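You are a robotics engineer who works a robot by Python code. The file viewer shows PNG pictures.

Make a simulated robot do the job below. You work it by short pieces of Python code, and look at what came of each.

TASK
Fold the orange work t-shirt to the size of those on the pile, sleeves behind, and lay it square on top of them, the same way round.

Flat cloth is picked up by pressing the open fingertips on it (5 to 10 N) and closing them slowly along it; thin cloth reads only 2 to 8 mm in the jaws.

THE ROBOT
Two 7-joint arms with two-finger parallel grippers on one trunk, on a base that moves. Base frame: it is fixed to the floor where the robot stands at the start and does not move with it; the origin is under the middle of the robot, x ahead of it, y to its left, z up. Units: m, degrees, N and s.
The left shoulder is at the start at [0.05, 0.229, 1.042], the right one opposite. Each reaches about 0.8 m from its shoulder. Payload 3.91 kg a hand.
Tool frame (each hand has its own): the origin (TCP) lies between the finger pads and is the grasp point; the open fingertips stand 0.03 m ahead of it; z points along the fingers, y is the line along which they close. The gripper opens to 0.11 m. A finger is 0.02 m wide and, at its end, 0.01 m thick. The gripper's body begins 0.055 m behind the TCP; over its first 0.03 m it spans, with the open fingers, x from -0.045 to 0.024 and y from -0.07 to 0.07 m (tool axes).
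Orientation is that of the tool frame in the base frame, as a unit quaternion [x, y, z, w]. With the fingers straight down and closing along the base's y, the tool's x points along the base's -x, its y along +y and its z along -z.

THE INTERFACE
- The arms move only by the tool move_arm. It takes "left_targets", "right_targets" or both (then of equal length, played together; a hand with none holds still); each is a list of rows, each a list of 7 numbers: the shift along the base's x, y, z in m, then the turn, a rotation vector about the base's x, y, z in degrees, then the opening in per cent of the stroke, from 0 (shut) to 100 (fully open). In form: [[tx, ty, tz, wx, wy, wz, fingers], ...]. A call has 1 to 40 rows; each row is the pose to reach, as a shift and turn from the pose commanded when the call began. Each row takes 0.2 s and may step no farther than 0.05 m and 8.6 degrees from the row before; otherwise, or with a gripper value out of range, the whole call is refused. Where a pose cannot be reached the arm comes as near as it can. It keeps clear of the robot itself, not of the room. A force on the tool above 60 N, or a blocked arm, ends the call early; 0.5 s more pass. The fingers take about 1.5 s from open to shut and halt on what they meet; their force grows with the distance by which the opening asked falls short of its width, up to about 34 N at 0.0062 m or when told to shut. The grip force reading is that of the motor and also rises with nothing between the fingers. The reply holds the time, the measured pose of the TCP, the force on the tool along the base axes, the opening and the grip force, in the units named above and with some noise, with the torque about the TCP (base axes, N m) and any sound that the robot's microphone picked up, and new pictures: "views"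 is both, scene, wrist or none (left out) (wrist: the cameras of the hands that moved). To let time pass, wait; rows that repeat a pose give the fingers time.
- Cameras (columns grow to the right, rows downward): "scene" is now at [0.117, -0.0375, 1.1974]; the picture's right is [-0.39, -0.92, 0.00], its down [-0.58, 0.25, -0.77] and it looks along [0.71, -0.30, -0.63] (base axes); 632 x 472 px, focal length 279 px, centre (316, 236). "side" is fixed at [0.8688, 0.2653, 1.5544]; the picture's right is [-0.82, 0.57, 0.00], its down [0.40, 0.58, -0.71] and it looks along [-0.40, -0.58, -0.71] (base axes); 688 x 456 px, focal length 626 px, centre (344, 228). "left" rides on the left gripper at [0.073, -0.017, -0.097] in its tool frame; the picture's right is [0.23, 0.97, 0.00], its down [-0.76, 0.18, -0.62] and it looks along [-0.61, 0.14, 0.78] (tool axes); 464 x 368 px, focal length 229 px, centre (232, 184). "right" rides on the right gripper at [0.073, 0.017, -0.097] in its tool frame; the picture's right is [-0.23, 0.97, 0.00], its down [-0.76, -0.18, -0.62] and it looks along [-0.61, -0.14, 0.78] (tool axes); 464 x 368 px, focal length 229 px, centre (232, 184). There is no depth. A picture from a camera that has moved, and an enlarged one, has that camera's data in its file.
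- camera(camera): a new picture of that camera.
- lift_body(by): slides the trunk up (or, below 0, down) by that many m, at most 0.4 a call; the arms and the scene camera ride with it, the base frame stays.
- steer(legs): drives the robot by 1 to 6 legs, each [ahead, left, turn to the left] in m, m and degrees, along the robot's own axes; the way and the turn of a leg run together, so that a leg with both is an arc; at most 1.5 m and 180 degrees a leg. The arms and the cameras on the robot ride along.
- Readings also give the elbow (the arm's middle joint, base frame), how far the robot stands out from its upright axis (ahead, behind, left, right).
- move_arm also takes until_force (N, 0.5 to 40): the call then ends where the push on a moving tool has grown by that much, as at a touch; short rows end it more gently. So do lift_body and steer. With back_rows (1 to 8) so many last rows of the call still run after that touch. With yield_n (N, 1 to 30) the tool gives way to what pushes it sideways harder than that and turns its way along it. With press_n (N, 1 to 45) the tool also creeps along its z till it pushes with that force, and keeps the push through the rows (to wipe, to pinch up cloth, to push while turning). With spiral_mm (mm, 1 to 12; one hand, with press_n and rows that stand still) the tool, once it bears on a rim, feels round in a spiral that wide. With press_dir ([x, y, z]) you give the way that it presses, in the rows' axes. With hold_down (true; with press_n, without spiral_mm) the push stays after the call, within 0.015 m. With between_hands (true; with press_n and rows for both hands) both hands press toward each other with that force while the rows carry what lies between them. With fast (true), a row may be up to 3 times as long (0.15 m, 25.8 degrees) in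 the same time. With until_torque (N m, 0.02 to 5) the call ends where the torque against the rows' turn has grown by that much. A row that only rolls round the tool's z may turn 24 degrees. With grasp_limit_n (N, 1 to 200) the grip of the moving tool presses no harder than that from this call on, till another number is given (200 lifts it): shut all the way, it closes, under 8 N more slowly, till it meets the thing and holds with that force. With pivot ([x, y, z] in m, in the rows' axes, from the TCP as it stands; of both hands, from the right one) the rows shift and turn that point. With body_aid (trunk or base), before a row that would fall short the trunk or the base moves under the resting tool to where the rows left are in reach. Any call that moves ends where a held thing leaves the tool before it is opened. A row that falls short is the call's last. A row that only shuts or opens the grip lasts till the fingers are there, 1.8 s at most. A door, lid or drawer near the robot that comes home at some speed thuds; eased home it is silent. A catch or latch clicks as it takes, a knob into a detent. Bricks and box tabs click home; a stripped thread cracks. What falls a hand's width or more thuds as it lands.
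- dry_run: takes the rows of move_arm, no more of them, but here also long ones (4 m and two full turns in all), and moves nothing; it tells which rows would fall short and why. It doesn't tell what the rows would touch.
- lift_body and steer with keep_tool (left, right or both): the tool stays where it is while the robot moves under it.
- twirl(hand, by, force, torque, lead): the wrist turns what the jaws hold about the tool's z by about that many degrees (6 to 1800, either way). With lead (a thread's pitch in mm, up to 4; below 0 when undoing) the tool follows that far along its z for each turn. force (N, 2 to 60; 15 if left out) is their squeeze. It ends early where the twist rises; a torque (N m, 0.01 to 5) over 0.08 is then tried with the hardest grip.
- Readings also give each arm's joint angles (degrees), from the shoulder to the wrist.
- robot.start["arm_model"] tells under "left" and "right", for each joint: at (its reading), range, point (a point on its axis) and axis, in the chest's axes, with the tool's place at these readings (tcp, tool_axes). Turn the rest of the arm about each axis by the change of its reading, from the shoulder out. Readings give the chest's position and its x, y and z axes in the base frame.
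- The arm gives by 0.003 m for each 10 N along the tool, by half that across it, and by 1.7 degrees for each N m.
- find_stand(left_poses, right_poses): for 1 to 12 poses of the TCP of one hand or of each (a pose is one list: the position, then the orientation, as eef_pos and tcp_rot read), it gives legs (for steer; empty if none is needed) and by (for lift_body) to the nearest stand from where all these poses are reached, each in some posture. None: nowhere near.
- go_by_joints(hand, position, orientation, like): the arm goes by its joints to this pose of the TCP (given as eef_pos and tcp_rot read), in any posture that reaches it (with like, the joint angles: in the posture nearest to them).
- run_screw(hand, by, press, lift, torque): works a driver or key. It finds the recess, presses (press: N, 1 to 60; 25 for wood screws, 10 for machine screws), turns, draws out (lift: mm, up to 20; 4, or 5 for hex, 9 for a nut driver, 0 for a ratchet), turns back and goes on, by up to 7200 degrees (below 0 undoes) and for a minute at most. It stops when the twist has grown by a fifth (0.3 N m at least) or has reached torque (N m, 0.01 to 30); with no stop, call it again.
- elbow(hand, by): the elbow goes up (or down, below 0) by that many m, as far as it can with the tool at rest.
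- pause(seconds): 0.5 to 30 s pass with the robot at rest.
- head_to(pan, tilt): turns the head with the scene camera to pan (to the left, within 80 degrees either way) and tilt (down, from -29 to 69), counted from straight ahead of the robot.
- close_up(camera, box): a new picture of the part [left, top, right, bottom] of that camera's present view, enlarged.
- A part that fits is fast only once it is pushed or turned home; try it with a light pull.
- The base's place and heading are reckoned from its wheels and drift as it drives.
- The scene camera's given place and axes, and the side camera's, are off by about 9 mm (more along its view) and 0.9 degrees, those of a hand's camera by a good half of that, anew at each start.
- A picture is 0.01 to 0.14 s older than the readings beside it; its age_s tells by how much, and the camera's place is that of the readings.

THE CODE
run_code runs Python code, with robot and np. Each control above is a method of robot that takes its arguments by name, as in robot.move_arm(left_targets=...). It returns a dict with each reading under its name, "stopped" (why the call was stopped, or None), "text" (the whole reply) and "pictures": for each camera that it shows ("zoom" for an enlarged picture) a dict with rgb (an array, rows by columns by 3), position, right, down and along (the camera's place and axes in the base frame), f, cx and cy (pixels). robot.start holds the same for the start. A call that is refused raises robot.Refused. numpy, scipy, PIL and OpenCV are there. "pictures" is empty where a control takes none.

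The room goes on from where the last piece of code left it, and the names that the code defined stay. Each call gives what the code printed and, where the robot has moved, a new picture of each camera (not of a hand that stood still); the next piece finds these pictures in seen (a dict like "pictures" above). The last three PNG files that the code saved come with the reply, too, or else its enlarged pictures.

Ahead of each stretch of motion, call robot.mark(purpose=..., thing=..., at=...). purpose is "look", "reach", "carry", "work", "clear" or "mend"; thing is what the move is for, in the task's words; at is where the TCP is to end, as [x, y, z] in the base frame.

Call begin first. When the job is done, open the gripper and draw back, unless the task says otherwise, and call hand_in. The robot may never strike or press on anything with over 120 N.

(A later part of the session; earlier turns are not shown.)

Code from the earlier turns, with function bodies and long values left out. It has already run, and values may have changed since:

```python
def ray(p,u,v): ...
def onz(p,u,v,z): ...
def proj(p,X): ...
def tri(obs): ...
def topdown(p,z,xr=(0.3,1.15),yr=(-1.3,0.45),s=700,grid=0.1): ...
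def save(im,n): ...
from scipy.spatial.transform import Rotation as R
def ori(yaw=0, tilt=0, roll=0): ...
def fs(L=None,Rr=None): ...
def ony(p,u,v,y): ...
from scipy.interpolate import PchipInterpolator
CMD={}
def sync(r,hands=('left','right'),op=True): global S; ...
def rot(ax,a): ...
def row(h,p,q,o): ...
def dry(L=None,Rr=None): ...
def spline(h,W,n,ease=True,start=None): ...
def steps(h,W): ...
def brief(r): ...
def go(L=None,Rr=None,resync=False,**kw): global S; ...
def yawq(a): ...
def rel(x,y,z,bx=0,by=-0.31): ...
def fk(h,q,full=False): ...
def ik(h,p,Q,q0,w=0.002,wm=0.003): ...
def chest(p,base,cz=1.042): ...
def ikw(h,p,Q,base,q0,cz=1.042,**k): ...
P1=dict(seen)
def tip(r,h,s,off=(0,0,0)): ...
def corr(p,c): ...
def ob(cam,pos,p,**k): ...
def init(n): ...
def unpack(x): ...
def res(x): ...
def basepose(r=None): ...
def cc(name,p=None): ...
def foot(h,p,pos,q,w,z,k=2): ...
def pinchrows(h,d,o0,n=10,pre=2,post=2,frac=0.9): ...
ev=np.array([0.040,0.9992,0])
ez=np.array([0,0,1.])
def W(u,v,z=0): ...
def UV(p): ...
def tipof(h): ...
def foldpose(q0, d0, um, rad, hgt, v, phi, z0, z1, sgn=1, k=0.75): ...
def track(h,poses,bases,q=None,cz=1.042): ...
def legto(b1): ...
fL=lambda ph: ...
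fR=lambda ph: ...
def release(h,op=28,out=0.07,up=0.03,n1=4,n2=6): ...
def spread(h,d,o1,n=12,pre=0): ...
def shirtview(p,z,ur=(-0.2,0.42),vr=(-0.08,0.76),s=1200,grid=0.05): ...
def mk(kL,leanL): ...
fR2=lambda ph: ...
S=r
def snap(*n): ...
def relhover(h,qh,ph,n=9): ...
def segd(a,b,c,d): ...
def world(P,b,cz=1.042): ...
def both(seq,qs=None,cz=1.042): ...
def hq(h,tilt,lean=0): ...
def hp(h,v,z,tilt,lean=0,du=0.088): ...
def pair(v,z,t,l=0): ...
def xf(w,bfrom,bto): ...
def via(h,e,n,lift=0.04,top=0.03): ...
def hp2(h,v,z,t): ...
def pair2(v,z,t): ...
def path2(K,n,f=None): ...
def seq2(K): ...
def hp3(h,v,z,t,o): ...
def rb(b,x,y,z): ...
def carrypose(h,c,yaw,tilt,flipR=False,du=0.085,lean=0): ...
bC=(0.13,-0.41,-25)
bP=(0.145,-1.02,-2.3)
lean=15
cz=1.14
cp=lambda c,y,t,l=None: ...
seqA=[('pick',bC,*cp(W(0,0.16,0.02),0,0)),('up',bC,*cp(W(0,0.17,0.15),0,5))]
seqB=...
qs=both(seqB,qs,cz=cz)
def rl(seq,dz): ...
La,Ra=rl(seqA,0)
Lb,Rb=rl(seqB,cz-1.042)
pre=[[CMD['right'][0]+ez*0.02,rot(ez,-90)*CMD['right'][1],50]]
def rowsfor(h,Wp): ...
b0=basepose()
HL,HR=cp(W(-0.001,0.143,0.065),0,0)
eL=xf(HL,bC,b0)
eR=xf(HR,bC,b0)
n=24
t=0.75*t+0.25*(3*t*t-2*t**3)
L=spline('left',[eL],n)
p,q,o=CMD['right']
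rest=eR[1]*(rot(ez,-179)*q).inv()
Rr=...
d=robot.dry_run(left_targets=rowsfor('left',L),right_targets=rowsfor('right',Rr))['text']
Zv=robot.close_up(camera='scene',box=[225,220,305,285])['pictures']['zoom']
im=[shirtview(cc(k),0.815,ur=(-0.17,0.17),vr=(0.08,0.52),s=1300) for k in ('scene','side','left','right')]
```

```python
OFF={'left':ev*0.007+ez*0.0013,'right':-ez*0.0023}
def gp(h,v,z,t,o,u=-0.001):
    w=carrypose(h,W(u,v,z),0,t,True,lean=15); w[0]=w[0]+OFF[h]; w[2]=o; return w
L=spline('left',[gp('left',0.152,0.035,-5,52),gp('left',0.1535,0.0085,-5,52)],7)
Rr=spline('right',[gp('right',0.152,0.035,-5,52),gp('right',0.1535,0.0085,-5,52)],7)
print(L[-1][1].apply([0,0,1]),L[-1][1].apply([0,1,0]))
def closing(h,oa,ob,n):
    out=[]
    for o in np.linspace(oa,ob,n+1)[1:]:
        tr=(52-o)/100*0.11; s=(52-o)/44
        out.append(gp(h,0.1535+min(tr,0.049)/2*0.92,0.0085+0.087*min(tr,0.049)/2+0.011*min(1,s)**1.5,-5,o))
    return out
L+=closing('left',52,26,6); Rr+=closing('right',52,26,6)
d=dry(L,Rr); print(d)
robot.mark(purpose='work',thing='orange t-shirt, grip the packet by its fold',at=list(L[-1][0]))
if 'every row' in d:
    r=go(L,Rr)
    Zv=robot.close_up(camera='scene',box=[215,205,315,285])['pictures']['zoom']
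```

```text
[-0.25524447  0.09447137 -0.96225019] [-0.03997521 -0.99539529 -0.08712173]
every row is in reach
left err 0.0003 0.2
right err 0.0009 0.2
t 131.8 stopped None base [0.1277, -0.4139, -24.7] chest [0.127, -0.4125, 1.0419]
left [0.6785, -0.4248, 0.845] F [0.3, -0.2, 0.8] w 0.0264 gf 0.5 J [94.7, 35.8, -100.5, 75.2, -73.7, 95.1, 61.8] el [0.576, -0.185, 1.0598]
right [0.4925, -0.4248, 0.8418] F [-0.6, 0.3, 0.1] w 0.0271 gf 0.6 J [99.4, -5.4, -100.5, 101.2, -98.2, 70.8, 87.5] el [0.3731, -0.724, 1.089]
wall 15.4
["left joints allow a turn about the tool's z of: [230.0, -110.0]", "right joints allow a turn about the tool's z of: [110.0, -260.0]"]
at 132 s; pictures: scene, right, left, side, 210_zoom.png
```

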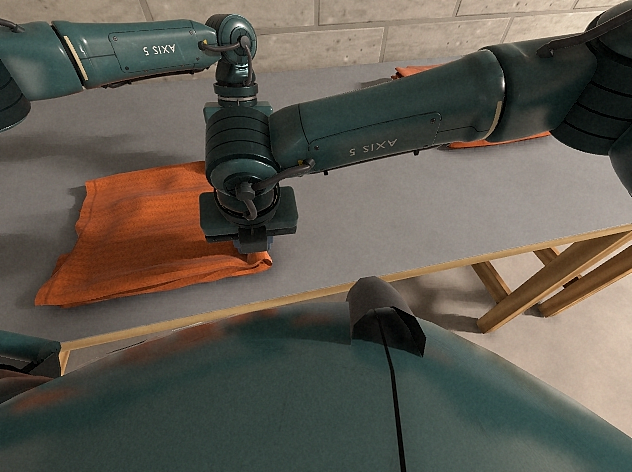

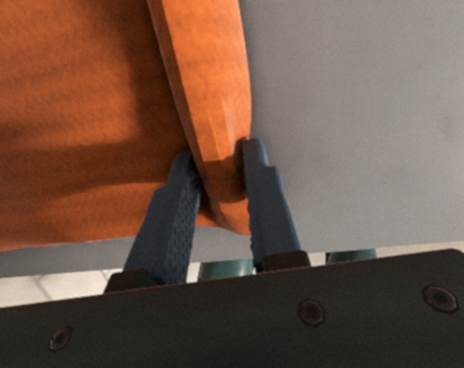

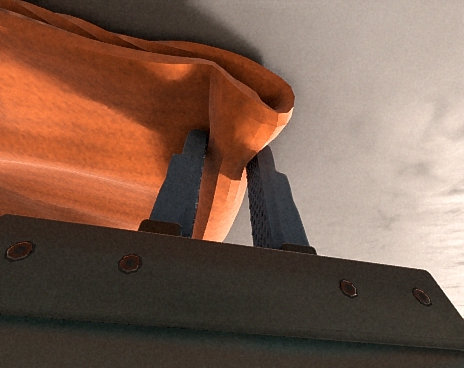

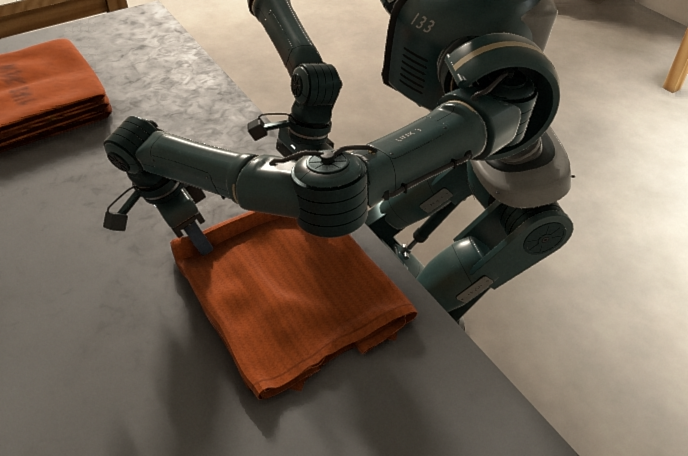

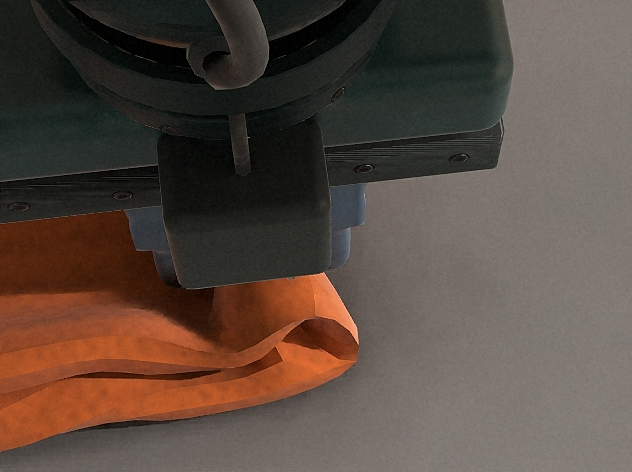

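```python
L=closing('left',26,0,6); Rr=closing('right',26,0,6); L+=[L[-1]]*2; Rr+=[Rr[-1]]*2
r=go(L,Rr)
Zv=robot.close_up(camera='scene',box=[205,205,305,285])['pictures']['zoom']
```

```text
left err 0.0014 0.1
right err 0.0015 0.3
t 133.1 stopped stopped in row 4 (left hand): the held thing left the tool; the commanded pose is now the measured one base [0.1277, -0.4139, -24.7] chest [0.127, -0.4125, 1.0419]
left [0.6789, -0.4164, 0.8513] F [-0.1, 0.3, 0.4] w 0.0096 gf 10.2 J [95.4, 37.3, -100.3, 76.3, -73.5, 95.8, 61.6] el [0.574, -0.177, 1.0618]
right [0.4929, -0.416, 0.8475] F [-0.4, 0.5, -0.1] w 0.0102 gf 11.3 J [99.9, -6.8, -99.6, 100.1, -97.4, 71.5, 87.6] el [0.374, -0.7171, 1.091]
wall 11.5
["left joints allow a turn about the tool's z of: [230.0, -110.0]", "right joints allow a turn about the tool's z of: [110.0, -260.0]", 'stopped in row 4 (left hand): the held thing left the tool; the commanded pose is now the measured one']
at 133 s; pictures: scene, right, left, side, 213_zoom.png
```

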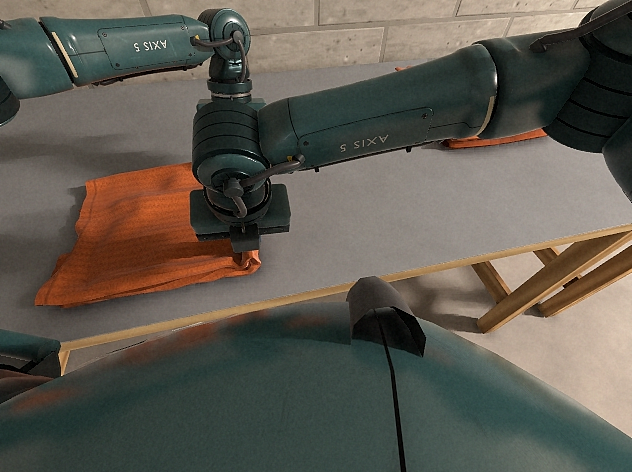

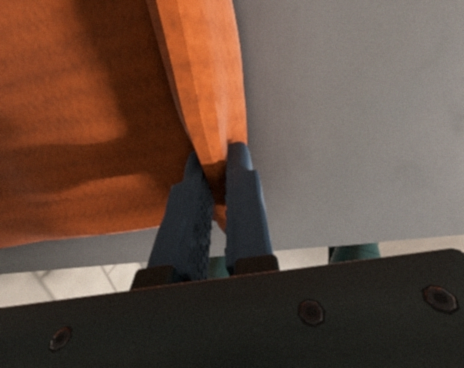

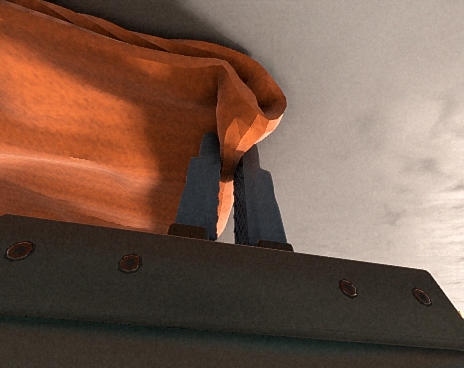

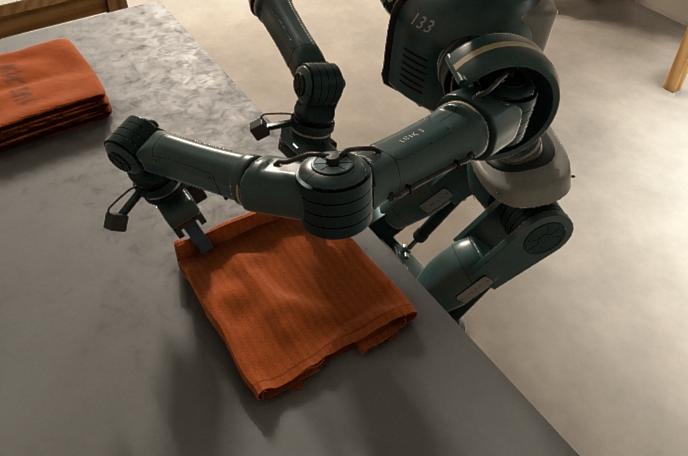

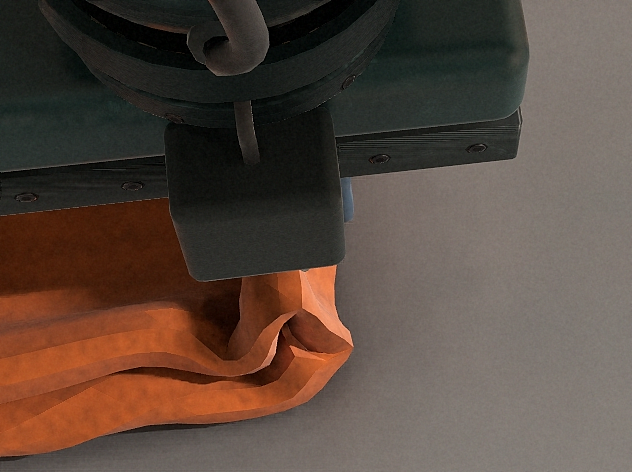

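```python
CMD['left'][2]=0;CMD['right'][2]=0
r=go([CMD['left']]*3,[CMD['right']]*3)
print(UV(tipof('left')),UV(tipof('right')))
def gpair(v,z,t): return gp('left',v,z,t,0),gp('right',v,z,t,0)
if not r['stopped'] and min(r['left_grip_width'],r['right_grip_width'])>0.005:
    v0,z0=UV(tipof('right'))[1:]
    L,Rr=path2([(v0,z0+0.0023,-5),(v0+0.012,0.07,-3),(v0+0.04,0.16,2)],10,gpair)
    d=dry(L,Rr); print(d)
    robot.mark(purpose='carry',thing='folded orange t-shirt, to the pile',at=[0.69,-0.94,0.89])
    if 'every row' in d: r=go(L,Rr)
```

```text
left err 0.0001 0.0
right err 0.0001 0.1
t 134.3 stopped None base [0.1277, -0.4139, -24.7] chest [0.127, -0.4125, 1.0419]
left [0.6788, -0.4165, 0.8513] F [-0.2, 0.2, 0.4] w 0.0083 gf 23.9 J [95.3, 37.3, -100.3, 76.3, -73.5, 95.8, 61.6] el [0.574, -0.177, 1.0618]
right [0.4929, -0.4161, 0.8476] F [-0.3, 0.4, -0.1] w 0.0086 gf 27.2 J [99.9, -6.8, -99.6, 100.2, -97.5, 71.4, 87.6] el [0.374, -0.7171, 1.091]
wall 10.1
["left joints allow a turn about the tool's z of: [230.0, -110.0]", "right joints allow a turn about the tool's z of: [110.0, -260.0]"]
[0.0841 0.1818 0.0224] [-0.0861  0.1748  0.0187]
every row is in reach
left err 0.0006 0.2
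right err 0.0007 0.1
t 136.7 stopped None base [0.1277, -0.4138, -24.7] chest [0.127, -0.4123, 1.0419]
left [0.6803, -0.3724, 0.9902] F [-0.5, 0.4, 0.0] w 0.0083 gf 23.8 J [106.9, 45.4, -92.5, 77.5, -66.1, 108.3, 58.9] el [0.556, -0.131, 1.1091]
right [0.4947, -0.3719, 0.9863] F [0.0, 0.9, -0.5] w 0.0086 gf 27.2 J [114.1, -16.9, -85.1, 84.3, -82.0, 89.1, 79.7] el [0.3629, -0.6532, 1.1619]
wall 20.3
["left joints allow a turn about the tool's z of: [230.0, -120.0]", "right joints allow a turn about the tool's z of: [90.0, -250.0]"]
at 137 s; pictures: scene, right, left, side
```

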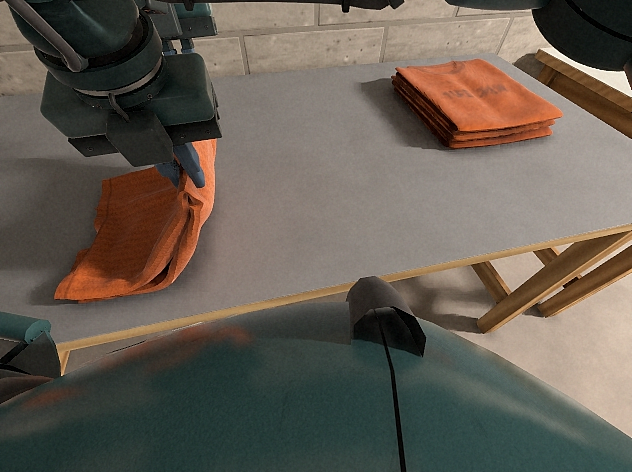

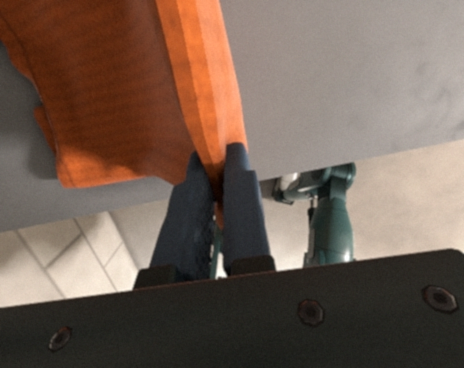

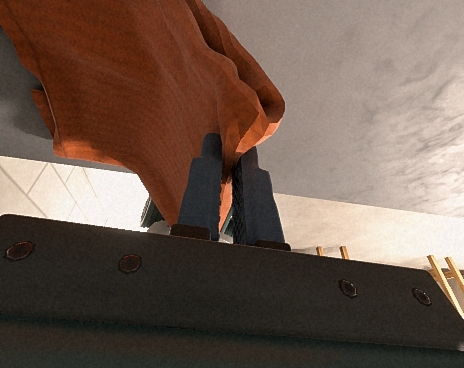

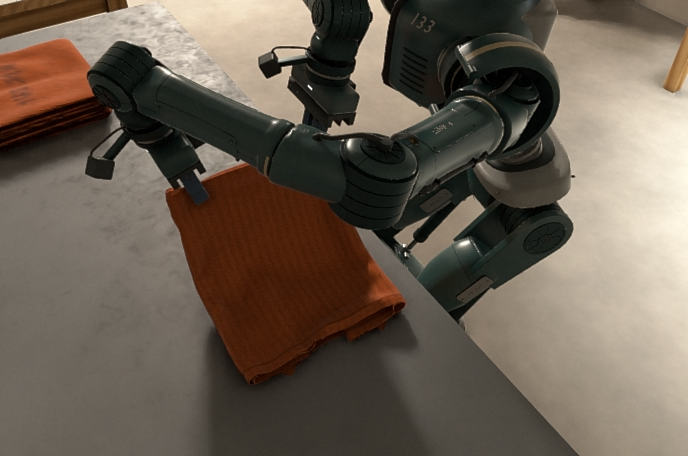

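```python
Zp1=robot.close_up(camera='scene',box=[380,35,580,170])['pictures']['zoom']
r=robot.lift_body(by=0.10); sync(r,op=False); brief(r)
v0,z0=UV(tipof('right'))[1:]; print(v0,z0)
L,Rr=path2([(v0,z0+0.0023,2),(v0-0.005,0.31,6),(v0-0.03,0.385,14)],10,gpair)
d=dry(L,Rr); print(d)
if 'every row' in d: r=go(L,Rr)
save(Zp1['rgb'],'a.png')
```

```text
t 139.3 stopped None base [0.1277, -0.4139, -24.7] chest [0.1273, -0.4126, 1.1414]
left [0.6805, -0.3726, 1.0892] F [-0.3, 0.7, -0.4] w 0.0083 gf 24.1 J [107.7, 45.3, -93.9, 77.5, -65.4, 107.7, 58.7] el [0.5561, -0.131, 1.2109]
right [0.4955, -0.372, 1.086] F [-0.2, 1.2, -0.5] w 0.0086 gf 26.7 J [114.3, -16.9, -85.2, 84.2, -81.8, 88.9, 79.6] el [0.3629, -0.6532, 1.263]
0.2153 0.257
every row is in reach
left err 0.0007 0.3
right err 0.0011 0.2
t 141.9 stopped None base [0.1277, -0.4139, -24.7] chest [0.1272, -0.4126, 1.1419]
left [0.6799, -0.3966, 1.215] F [-1.0, 0.5, -0.7] w 0.0079 gf 24.0 J [120.5, 38.9, -94.9, 62.9, -52.9, 111.4, 55.0] el [0.5421, -0.154, 1.269]
right [0.4935, -0.3963, 1.2117] F [-0.4, 1.1, -0.4] w 0.0086 gf 26.6 J [137.3, -19.4, -87.8, 66.5, -63.2, 100.6, 61.7] el [0.303, -0.6108, 1.353]
wall 21.3
["left joints allow a turn about the tool's z of: [230.0, -130.0]", "right joints allow a turn about the tool's z of: [60.0, -10.0]"]
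at 142 s; pictures: scene, right, left, side, a.png
```

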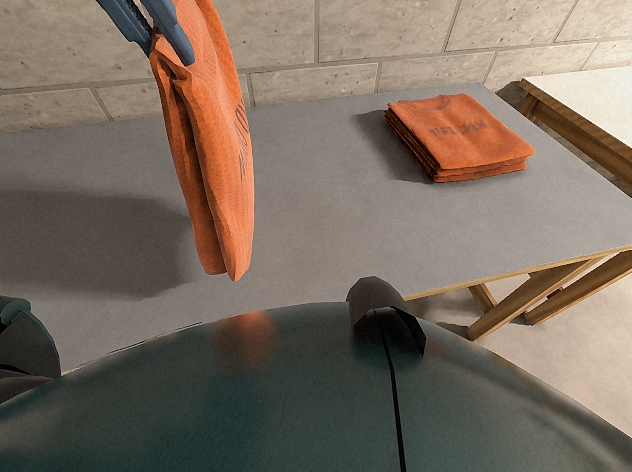

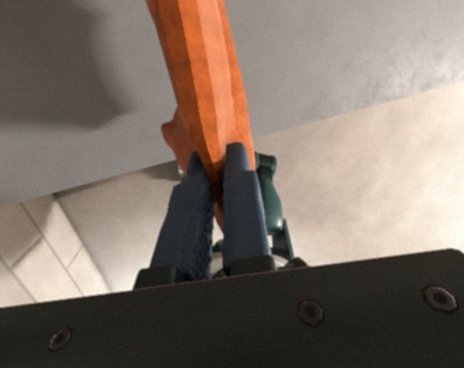

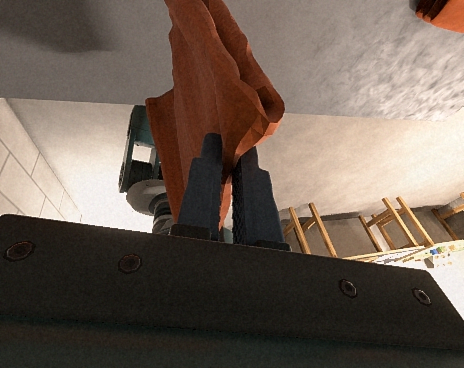

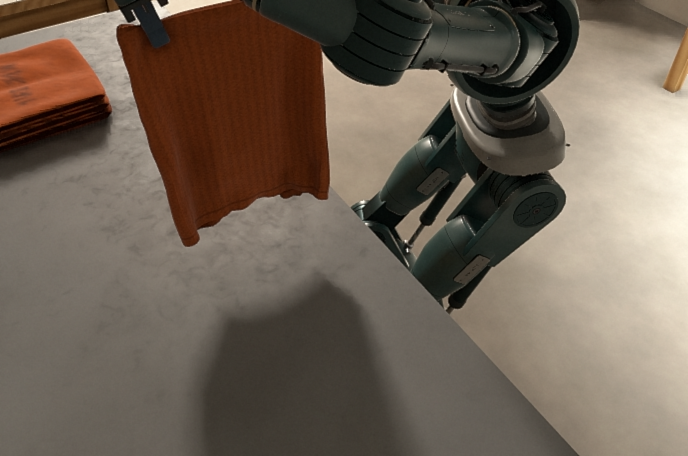

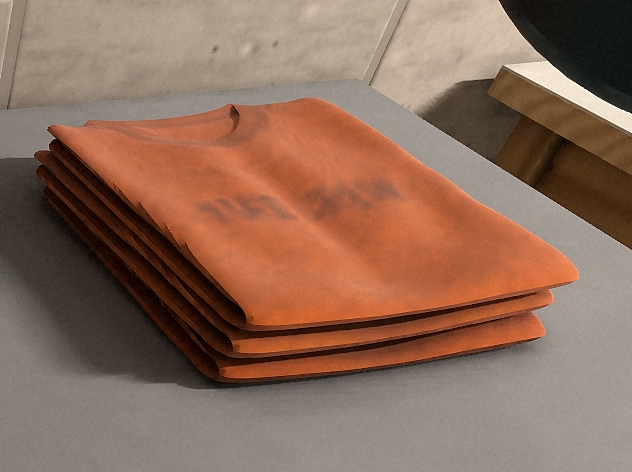

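```python
Zp2=robot.close_up(camera='scene',box=[370,70,550,200])['pictures']['zoom']
Zw=robot.close_up(camera='side',box=[100,0,360,260])['pictures']['zoom']
save(Zp2['rgb'],'a.png');save(Zw['rgb'],'b.png')
save(np.hstack([topdown(cc('scene',Z),0.853,xr=(0.6,1.05),yr=(-1.22,-0.82),s=1400,grid=0.05) for Z in (Zp1,Zp2)]),'c.png')
print(tri([(cc('scene'),212,274),(cc('side'),325,198)]))
```

```text
(array([ 0.4849, -0.3462,  0.8911]), [0.0041, 0.0041])
at 143 s; pictures: a.png, b.png, c.png
```

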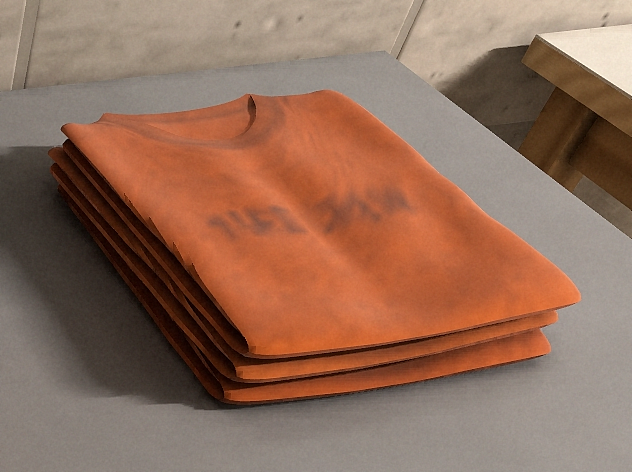

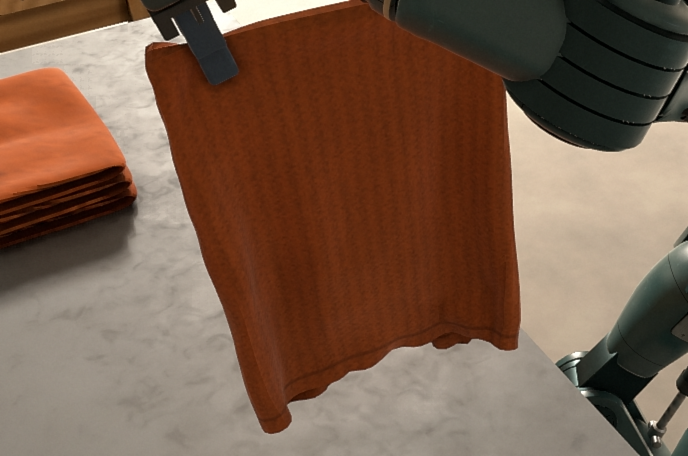

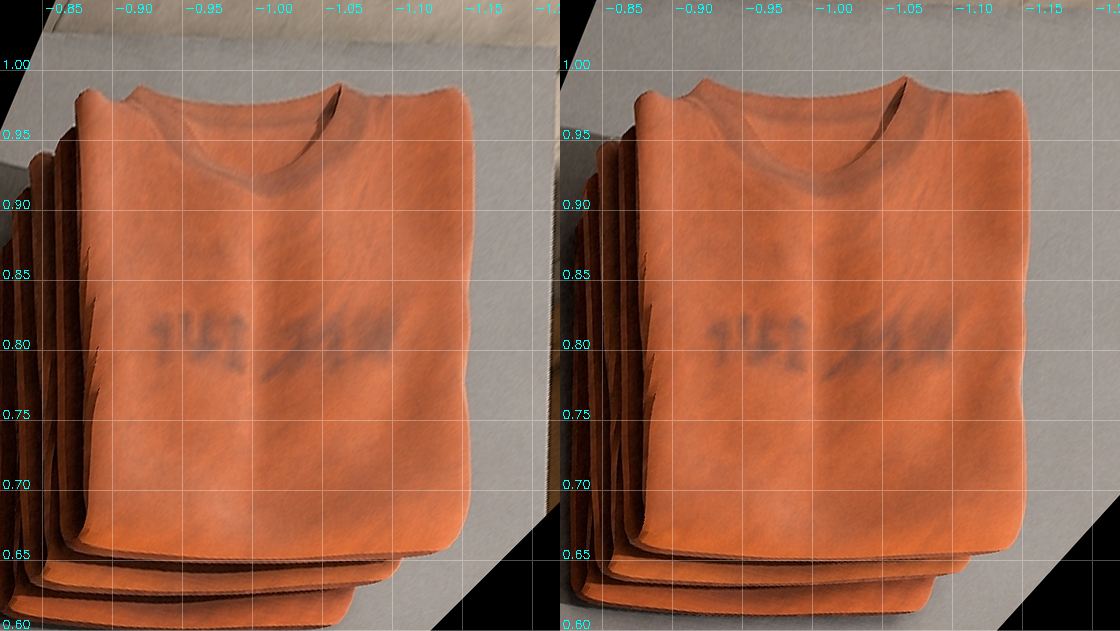

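```python
b0=basepose(); bP=(0.145,-1.048,3.0); dyaw=92.3-(bP[2]-b0[2])
DL=tipof('left')-carrypose('left',(tipof('left')+tipof('right'))/2,0,14,True,lean=15)[0]-CMD['left'][1].apply([0,0,0.03]); print('left tip offset',DL)
def cpair(c,yaw,t,l=15,o=0):
    a=carrypose('left',c,yaw,t,True,lean=l); b=carrypose('right',c,yaw,t,True,lean=l)
    k=max(0,1-yaw/60); a[0]=a[0]+DL*k; b[0]=b[0]-DL*k; a[2]=b[2]=o
    return a,b
def path5(K,n,ease=0.5):
    K=np.array(K,float); D=np.diff(K,axis=0)
    d=np.r_[0,np.cumsum(np.maximum(np.linalg.norm(D[:,:3],axis=1)/0.05,np.hypot(D[:,3],D[:,4])/8.6))]; d/=d[-1]
    t=np.arange(1,n+1)/n; t=(1-ease)*t+ease*(3*t*t-2*t**3)
    X=[cpair(p[:3],p[3],p[4]) for p in PchipInterpolator(d,K)(t)]
    return [x[0] for x in X],[x[1] for x in X]
c0=(tipof('left')+tipof('right'))/2
K=[[*c0,0,14],[*rb(b0,0.49,0.11,1.195),22,27],[*rb(b0,0.53,0.05,1.2),44,42],[*rb(b0,0.60,0,1.2),dyaw,55]]
L,Rr=path5(K,22,0.8)
print(steps('left',L),steps('right',Rr)); d=dry(L,Rr); print(d)
if 'every row' in d:
    r=go(L,Rr)
    if not r['stopped']:
        r=robot.steer(legs=[legto(bP)]); sync(r,op=False); brief(r); print(basepose())
```

```text
left tip offset [0.00014   0.0034972 0.0018   ]
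(np.float64(0.0118), np.float64(4.86)) (np.float64(0.0224), np.float64(4.86))
every row is in reach
left err 0.0009 0.5
right err 0.0012 0.1
t 147.6 stopped None base [0.1277, -0.4139, -24.7] chest [0.1271, -0.4127, 1.1418]
left [0.6943, -0.571, 1.2171] F [0.3, 1.2, -0.7] w 0.0076 gf 22.6 J [128.4, 35.6, -107.7, 97.9, -100.2, 50.0, 151.9] el [0.528, -0.1631, 1.301]
right [0.6075, -0.7355, 1.217] F [-4.8, 2.7, -1.5] w 0.0079 gf 24.6 J [122.8, 35.7, -98.7, 100.4, -108.0, 60.8, -20.6] el [0.2099, -0.8839, 1.2821]
wall 41.2
["left joints allow a turn about the tool's z of: [320.0, -20.0]", "right joints allow a turn about the tool's z of: [200.0, -150.0]"]
t 153.7 stopped None base [0.1381, -1.036, 2.8] chest [0.139, -1.039, 1.1419]
left [0.7152, -0.9167, 1.2173] F [-0.3, 0.9, -0.5] w 0.0076 gf 22.6 J [128.4, 35.7, -107.7, 97.9, -100.2, 50.0, 151.9] el [0.3791, -0.632, 1.301]
right [0.714, -1.1027, 1.217] F [-5.7, 0.6, -1.5] w 0.0079 gf 24.1 J [122.8, 35.7, -98.7, 100.5, -108.1, 60.8, -20.5] el [0.431, -1.4189, 1.282]
(0.139, -1.039, 2.8315047517768046)
at 154 s; pictures: scene, right, left, side
```

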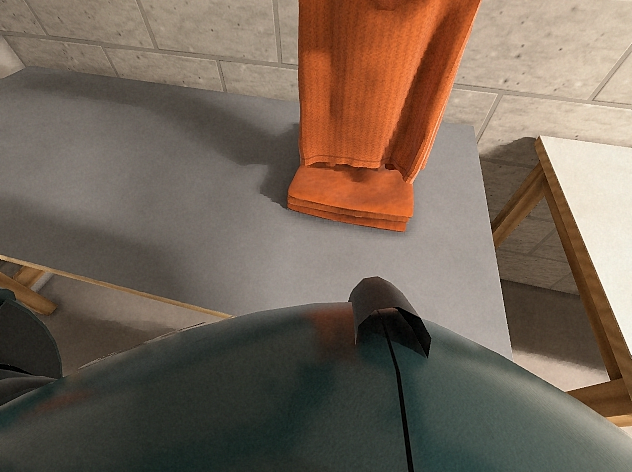

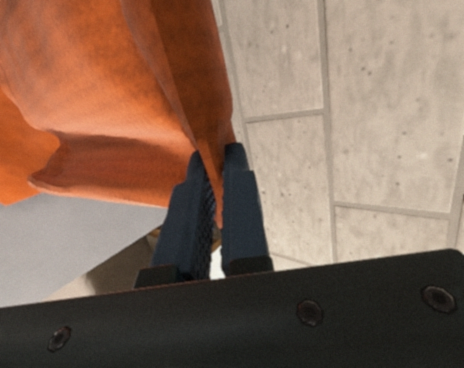

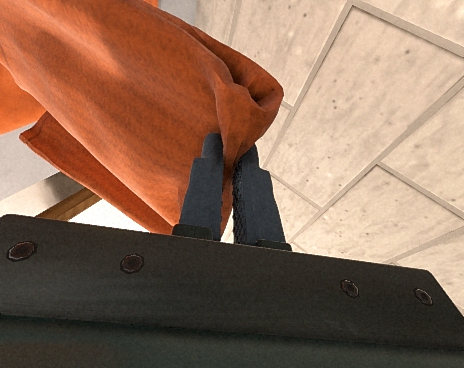

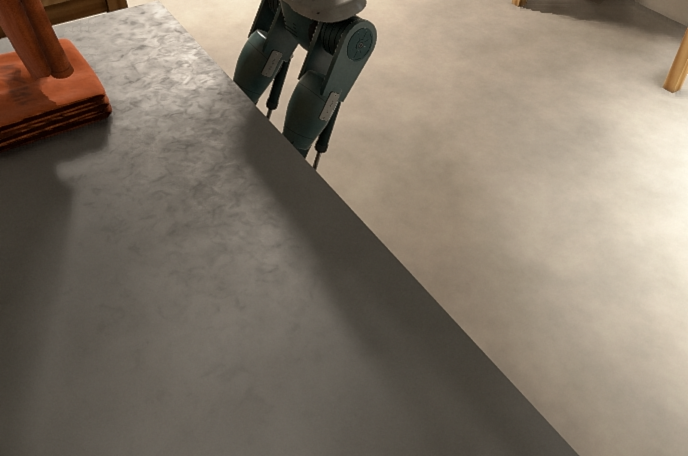

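```python
Zx=robot.close_up(camera='scene',box=[270,110,440,240])['pictures']['zoom']
Zy=robot.close_up(camera='side',box=[0,0,170,130])['pictures']['zoom']
print(tipof('left'),tipof('right'))
```

```text
[ 0.73899857 -0.92439778  1.20073581] [ 0.73778504 -1.09496695  1.2004328 ]
at 154 s; pictures: 230_zoom.png, 231_zoom.png
```

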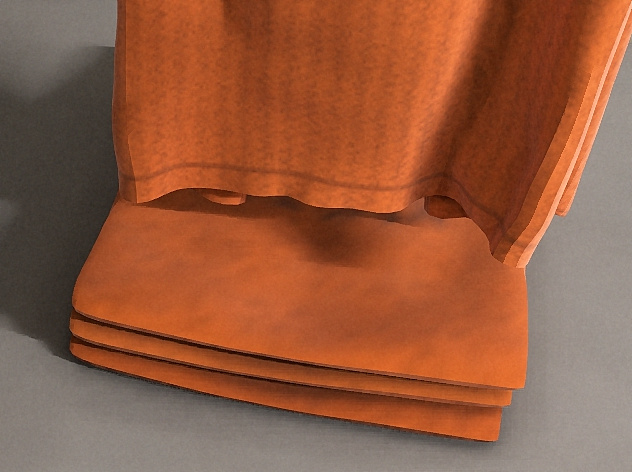

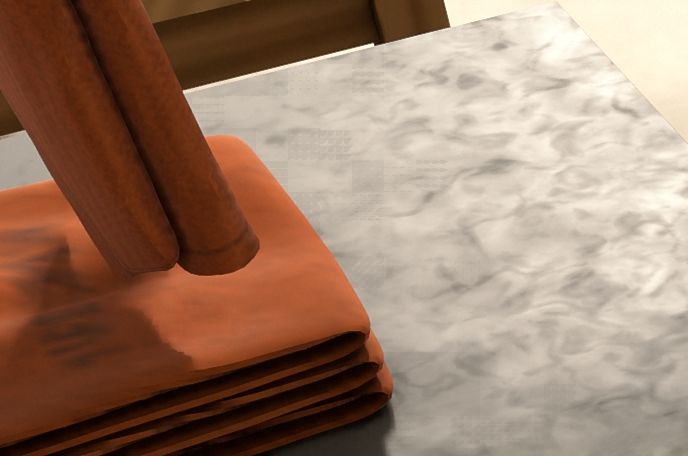

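```python
X=cc('scene',Zx)
print('left corner',tri([(X,128,203),(cc('side',Zy),235,268)]))
print('right corner',tri([(X,520,267),(cc('left'),21,137),(cc('right'),30,180)]))
for uv in [(128,203),(250,197),(380,212),(440,190),(480,225),(520,267),(563,215)]: print(uv,onz(X,*uv,0.895).round(3),onz(X,*uv,0.905).round(3))
print('pile near corners',[onz(X,*uv,0.848).round(3) for uv in [(73,303),(526,387),(300,362)]],'base',[onz(X,*uv,0.81).round(3) for uv in [(70,352),(499,440)]])
print('sides',[onz(X,*uv,0.85).round(3) for uv in [(118,200),(76,285),(526,272),(528,350)]])
print(tri([(X,73,303),(cc('side',Zy),368,328)]),tri([(X,526,387),(cc('side',Zy),240,138)]))
```

```text
left corner (array([ 0.7127, -0.8948,  0.9021]), [0.0075, 0.0075])
right corner (array([ 0.6914, -1.1123,  0.9021]), [0.0068, 0.0058, 0.0036])
(128, 203) [ 0.711 -0.891  0.895] [ 0.699 -0.894  0.905]
(250, 197) [ 0.733 -0.961  0.895] [ 0.72  -0.962  0.905]
(380, 212) [ 0.737 -1.038  0.895] [ 0.724 -1.038  0.905]
(440, 190) [ 0.766 -1.072  0.895] [ 0.753 -1.07   0.905]
(480, 225) [ 0.739 -1.097  0.895] [ 0.726 -1.095  0.905]
(520, 267) [ 0.707 -1.12   0.895] [ 0.695 -1.118  0.905]
(563, 215) [ 0.76  -1.145  0.895] [ 0.746 -1.141  0.905]
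pile near corners [array([ 0.668, -0.866,  0.848]), array([ 0.661, -1.137,  0.848]), array([ 0.651, -1.008,  0.848])] base [array([ 0.662, -0.863,  0.81 ]), array([ 0.651, -1.132,  0.81 ])]
sides [array([ 0.767, -0.868,  0.85 ]), array([ 0.682, -0.864,  0.85 ]), array([ 0.758, -1.136,  0.85 ]), array([ 0.689, -1.138,  0.85 ])]
(array([ 0.6613, -0.8714,  0.8604]), [0.0045, 0.0045]) (array([ 0.6562, -1.1366,  0.8562]), [0.0026, 0.0026])
at 154 s; pictures: none, as the robot has not moved
```

```python
c0=(tipof('left')+tipof('right'))/2; b0=basepose()
yw0=np.degrees(np.arctan2(*( (tipof('left')-tipof('right'))[[1,0]] )))+2.3; print(c0,yw0)
sync(S,op=False)
K=[[*c0,yw0,55],[0.86,-1.004,1.2,91.7,66],[0.95,-1.003,1.19,91.5,72]]
L,Rr=path5(K,14,0.8)
K2=[[0.95,-1.003,1.19,91.5,72],[0.95,-1.003,1.135,91.5,72],[0.93,-1.003,1.125,91.5,71],[0.80,-1.002,1.005,91.5,63],[0.70,-1.001,0.885,91.5,55],[0.68,-1.001,0.872,91.5,55]]
L2,R2=path5(K2,20)
print(steps('left',L),steps('right',Rr)); d=dry(L,Rr); print(d); print(dry(L+L2,Rr+R2))
if 'every row' in d:
    r=go(L,Rr)
    b0=basepose()
    r=robot.steer(legs=[legto((b0[0]+0.085,b0[1]-0.001,b0[2]))]); sync(r,op=False); brief(r); print(basepose(),tipof('left'),tipof('right'))
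    Zx=robot.close_up(camera='scene',box=[260,70,450,240])['pictures']['zoom']
```

```text
[ 0.7383918  -1.00968237  1.20058431] 91.89237044857396
(np.float64(0.0208), np.float64(1.78)) (np.float64(0.0207), np.float64(1.78))
every row is in reach
right hand would fall short: row 33, 34 (row 33: joint 5 at its end (1 is at the shoulder); short by 0.014 m and 0.0 degrees; another posture of the arm reaches the last pose; with body_aid the robot looks for a place from which the rows are in reach)
left err 0.0008 0.1
right err 0.0007 0.3
t 157.8 stopped None base [0.138, -1.0362, 2.8] chest [0.1389, -1.0393, 1.1422]
left [0.9235, -0.9105, 1.1985] F [-0.6, 1.1, -0.8] w 0.0076 gf 22.2 J [105.2, 12.1, -101.6, 41.3, -95.3, 24.8, 117.1] el [0.4719, -0.748, 1.2191]
right [0.9205, -1.0955, 1.199] F [-7.7, 0.5, -2.2] w 0.0076 gf 24.1 J [105.8, 14.4, -99.7, 49.5, -117.6, 32.1, -39.9] el [0.497, -1.3091, 1.222]
wall 28.1
["left joints allow a turn about the tool's z of: [290.0, -50.0]", "right joints allow a turn about the tool's z of: [250.0, -140.0]"]
t 161.3 stopped stopped in leg 1: the robot was blocked (the scanner: something stands in the base's way); the commanded pose is now the measured one base [0.1764, -1.0372, 3.0] chest [0.1788, -1.04, 1.1423]
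left [0.9629, -0.91, 1.198] F [-0.2, 1.1, -1.1] w 0.0076 gf 21.9 J [105.2, 12.1, -101.6, 41.3, -95.3, 24.8, 117.2] el [0.5119, -0.7481, 1.219]
right [0.9607, -1.095, 1.1992] F [-7.6, 0.3, -1.8] w 0.0076 gf 24.0 J [105.8, 14.3, -99.7, 49.4, -117.6, 32.1, -39.9] el [0.537, -1.309, 1.2221]
(0.1788, -1.04, 2.9233490285276047) [ 0.99038321 -0.91805054  1.18906345] [ 0.98830058 -1.08751746  1.19013249]
at 161 s; pictures: scene, right, left, side, 236_zoom.png
```

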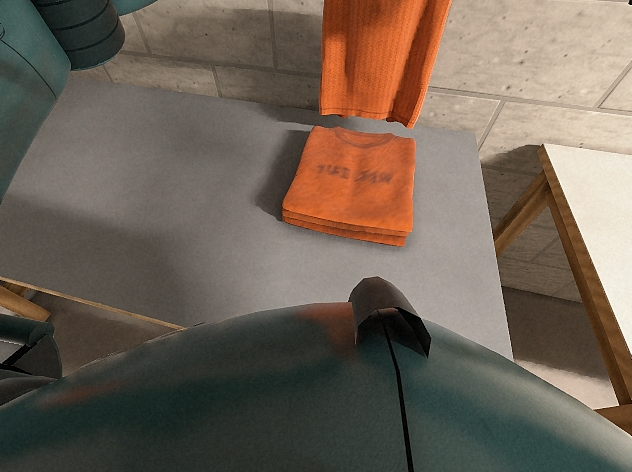

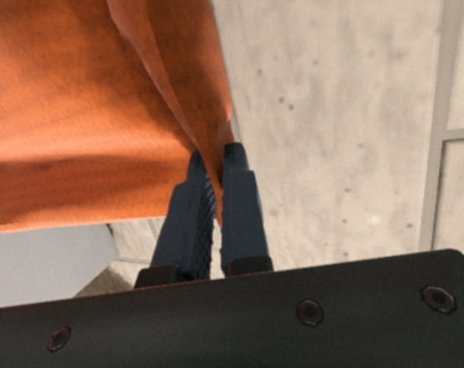

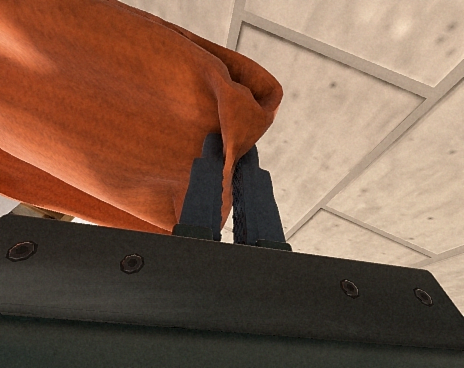

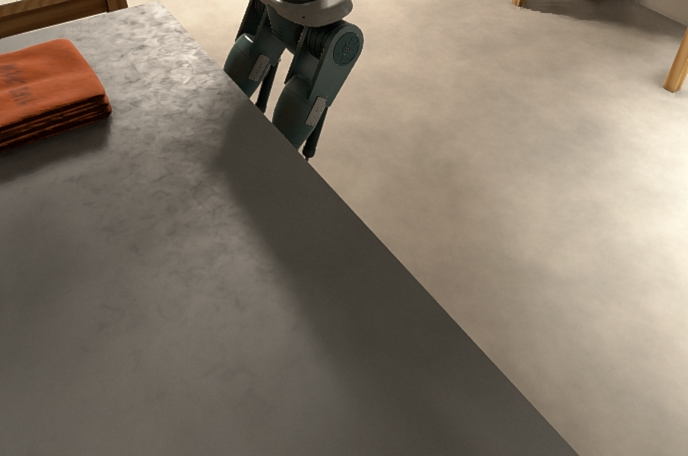

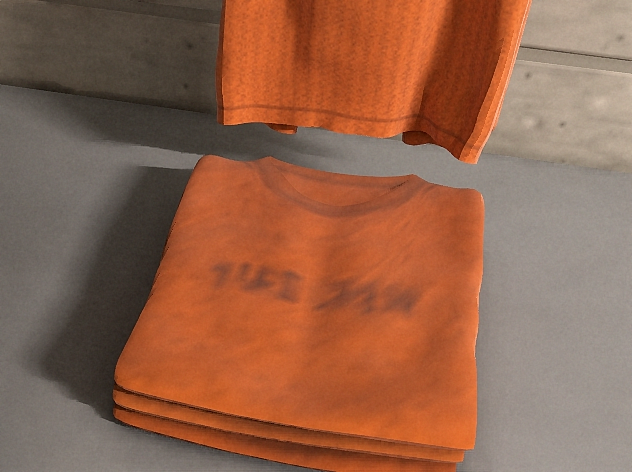

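```python
X=cc('scene',Zx)
for uv in [(220,123),(300,127),(380,138),(420,132),(470,163)]: print(uv,onz(X,*uv,0.89).round(3),onz(X,*uv,0.90).round(3))
save(topdown(X,0.853,xr=(0.6,1.05),yr=(-1.2,-0.8),s=1600,grid=0.05),'c.png')
K=[[0.989,-1.003,1.19,91.5,72],[1.02,-1.004,1.165,91.5,78],[1.02,-1.004,1.14,91.5,78]]
L,Rr=path5(K,6); print(dry(L,Rr))
```

```text
(220, 123) [ 0.976 -0.88   0.89 ] [ 0.958 -0.884  0.9  ]
(300, 127) [ 0.987 -0.956  0.89 ] [ 0.969 -0.958  0.9  ]
(380, 138) [ 0.986 -1.032  0.89 ] [ 0.967 -1.032  0.9  ]
(420, 132) [ 1.005 -1.069  0.89 ] [ 0.987 -1.068  0.9  ]
(470, 163) [ 0.962 -1.116  0.89 ] [ 0.945 -1.114  0.9  ]
every row is in reach
at 161 s; pictures: scene, side, c.png
```

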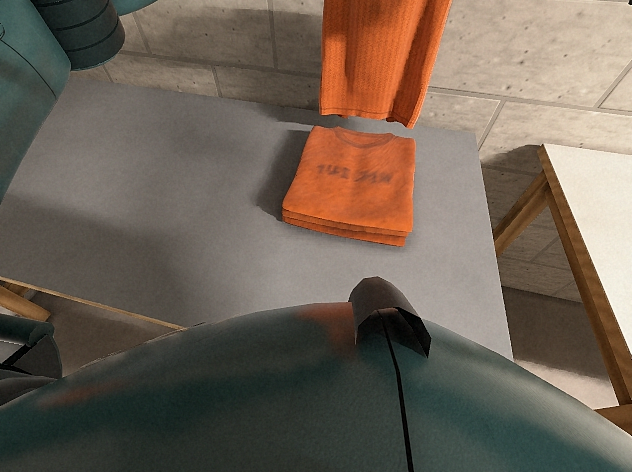

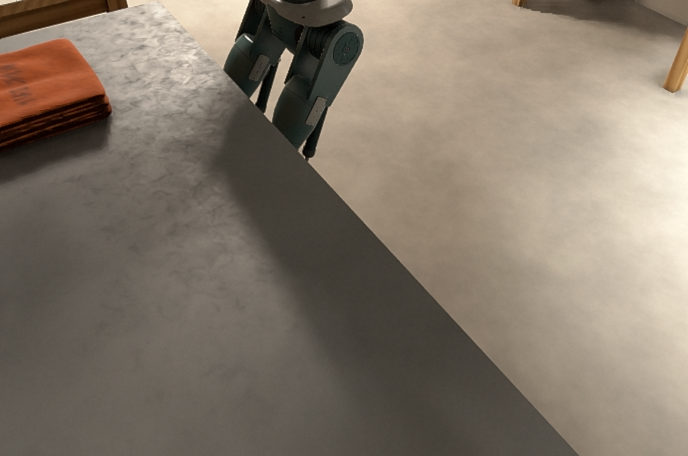

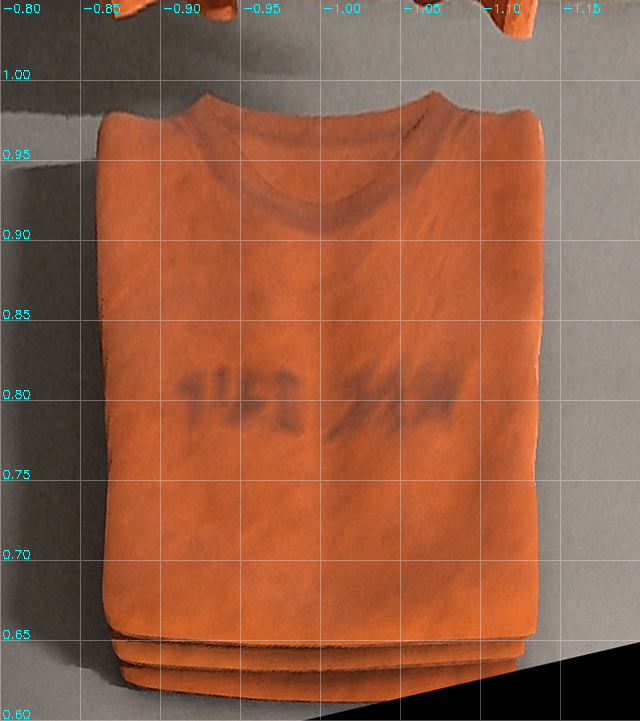

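```python
c0=(tipof('left')+tipof('right'))/2
K=[[*c0,91.6,72],[1.022,-1.001,1.172,92.3,78],[1.026,-1.001,1.13,92.3,78]]
L,Rr=path5(K,9); d=dry(L,Rr); print(d)
if 'every row' in d:
    r=go(L,Rr)
    Zx=robot.close_up(camera='scene',box=[280,80,440,200])['pictures']['zoom']
```

```text
every row is in reach
left err 0.0004 0.2
right err 0.001 0.3
t 163.6 stopped None base [0.1764, -1.0372, 3.0] chest [0.1787, -1.04, 1.1423]
left [0.9973, -0.9081, 1.1361] F [-1.0, 1.1, -1.1] w 0.0076 gf 22.5 J [94.8, 4.7, -97.9, 25.5, -92.1, 13.0, 104.4] el [0.5261, -0.788, 1.165]
right [0.9968, -1.0937, 1.1356] F [-8.1, 0.5, -1.8] w 0.0076 gf 24.4 J [96.4, 8.9, -100.1, 37.1, -130.9, 18.9, -33.2] el [0.5491, -1.2789, 1.1731]
wall 21.6
["left joints allow a turn about the tool's z of: [280.0, -70.0]", "right joints allow a turn about the tool's z of: [250.0, -190.0]", 'stops so far: 1']
at 164 s; pictures: scene, right, left, side, 242_zoom.png
```

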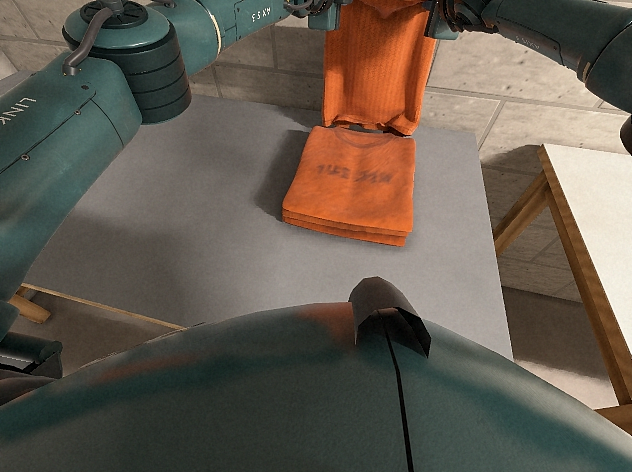

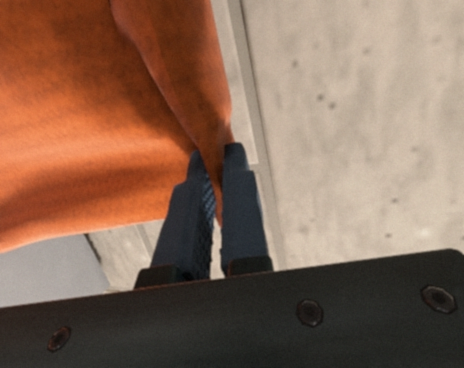

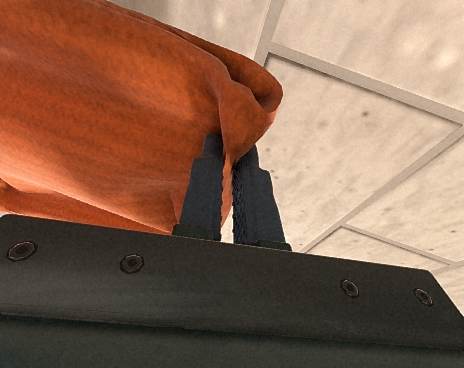

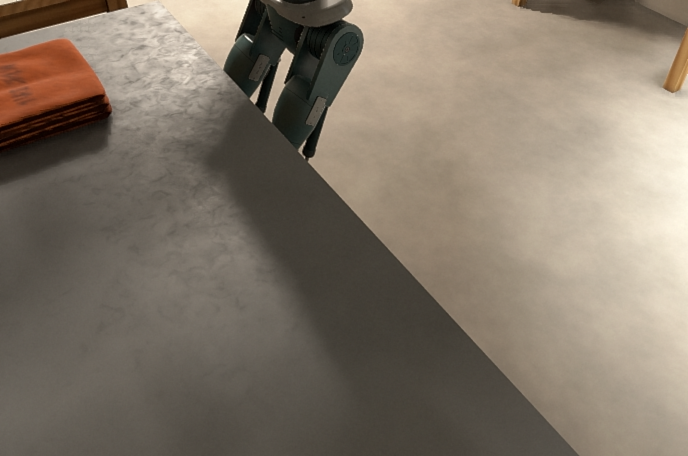

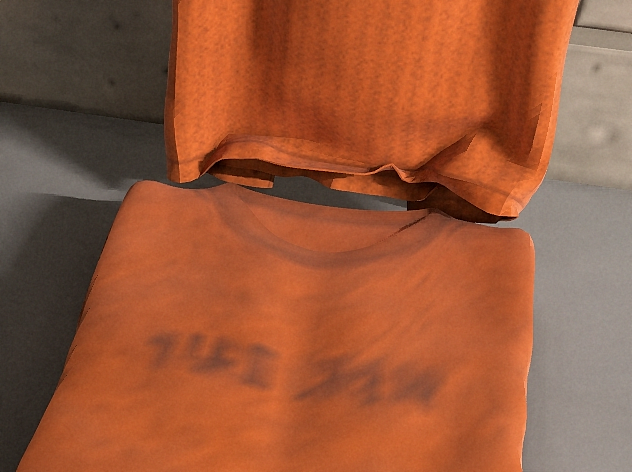

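```python
def pl(w): return list(map(float,np.r_[w[0],w[1].as_quat()]))
for x in (1.05,1.065,1.08,1.10):
    a,b=cpair([x,-1.001,1.14],92.3,78)
    print(x,fs([pl(a)],[pl(b)]))
Zx2=robot.close_up(camera='scene',box=[315,105,425,150])['pictures']['zoom']
PS=seen['scene']
print('table right front corner',onz(cc('scene',PS),512,358,0.80),onz(cc('scene',PS),475,132,0.80))
print('leg foot',onz(cc('scene',P1['scene']),458,343,0.0),onz(cc('scene',P1['scene']),505,320,0.0))
```

```text
1.05 legs: None by: None
1.065 legs: None by: None
1.08 legs: None by: None
1.1 legs: None by: None
table right front corner [ 0.4680798 -1.3128095  0.8      ] [ 1.14826769 -1.33321364  0.8       ]
leg foot [ 0.42444317 -1.24029678  0.        ] [ 0.41256396 -1.54966779  0.        ]
at 164 s; pictures: scene, side, 248_zoom.png
```

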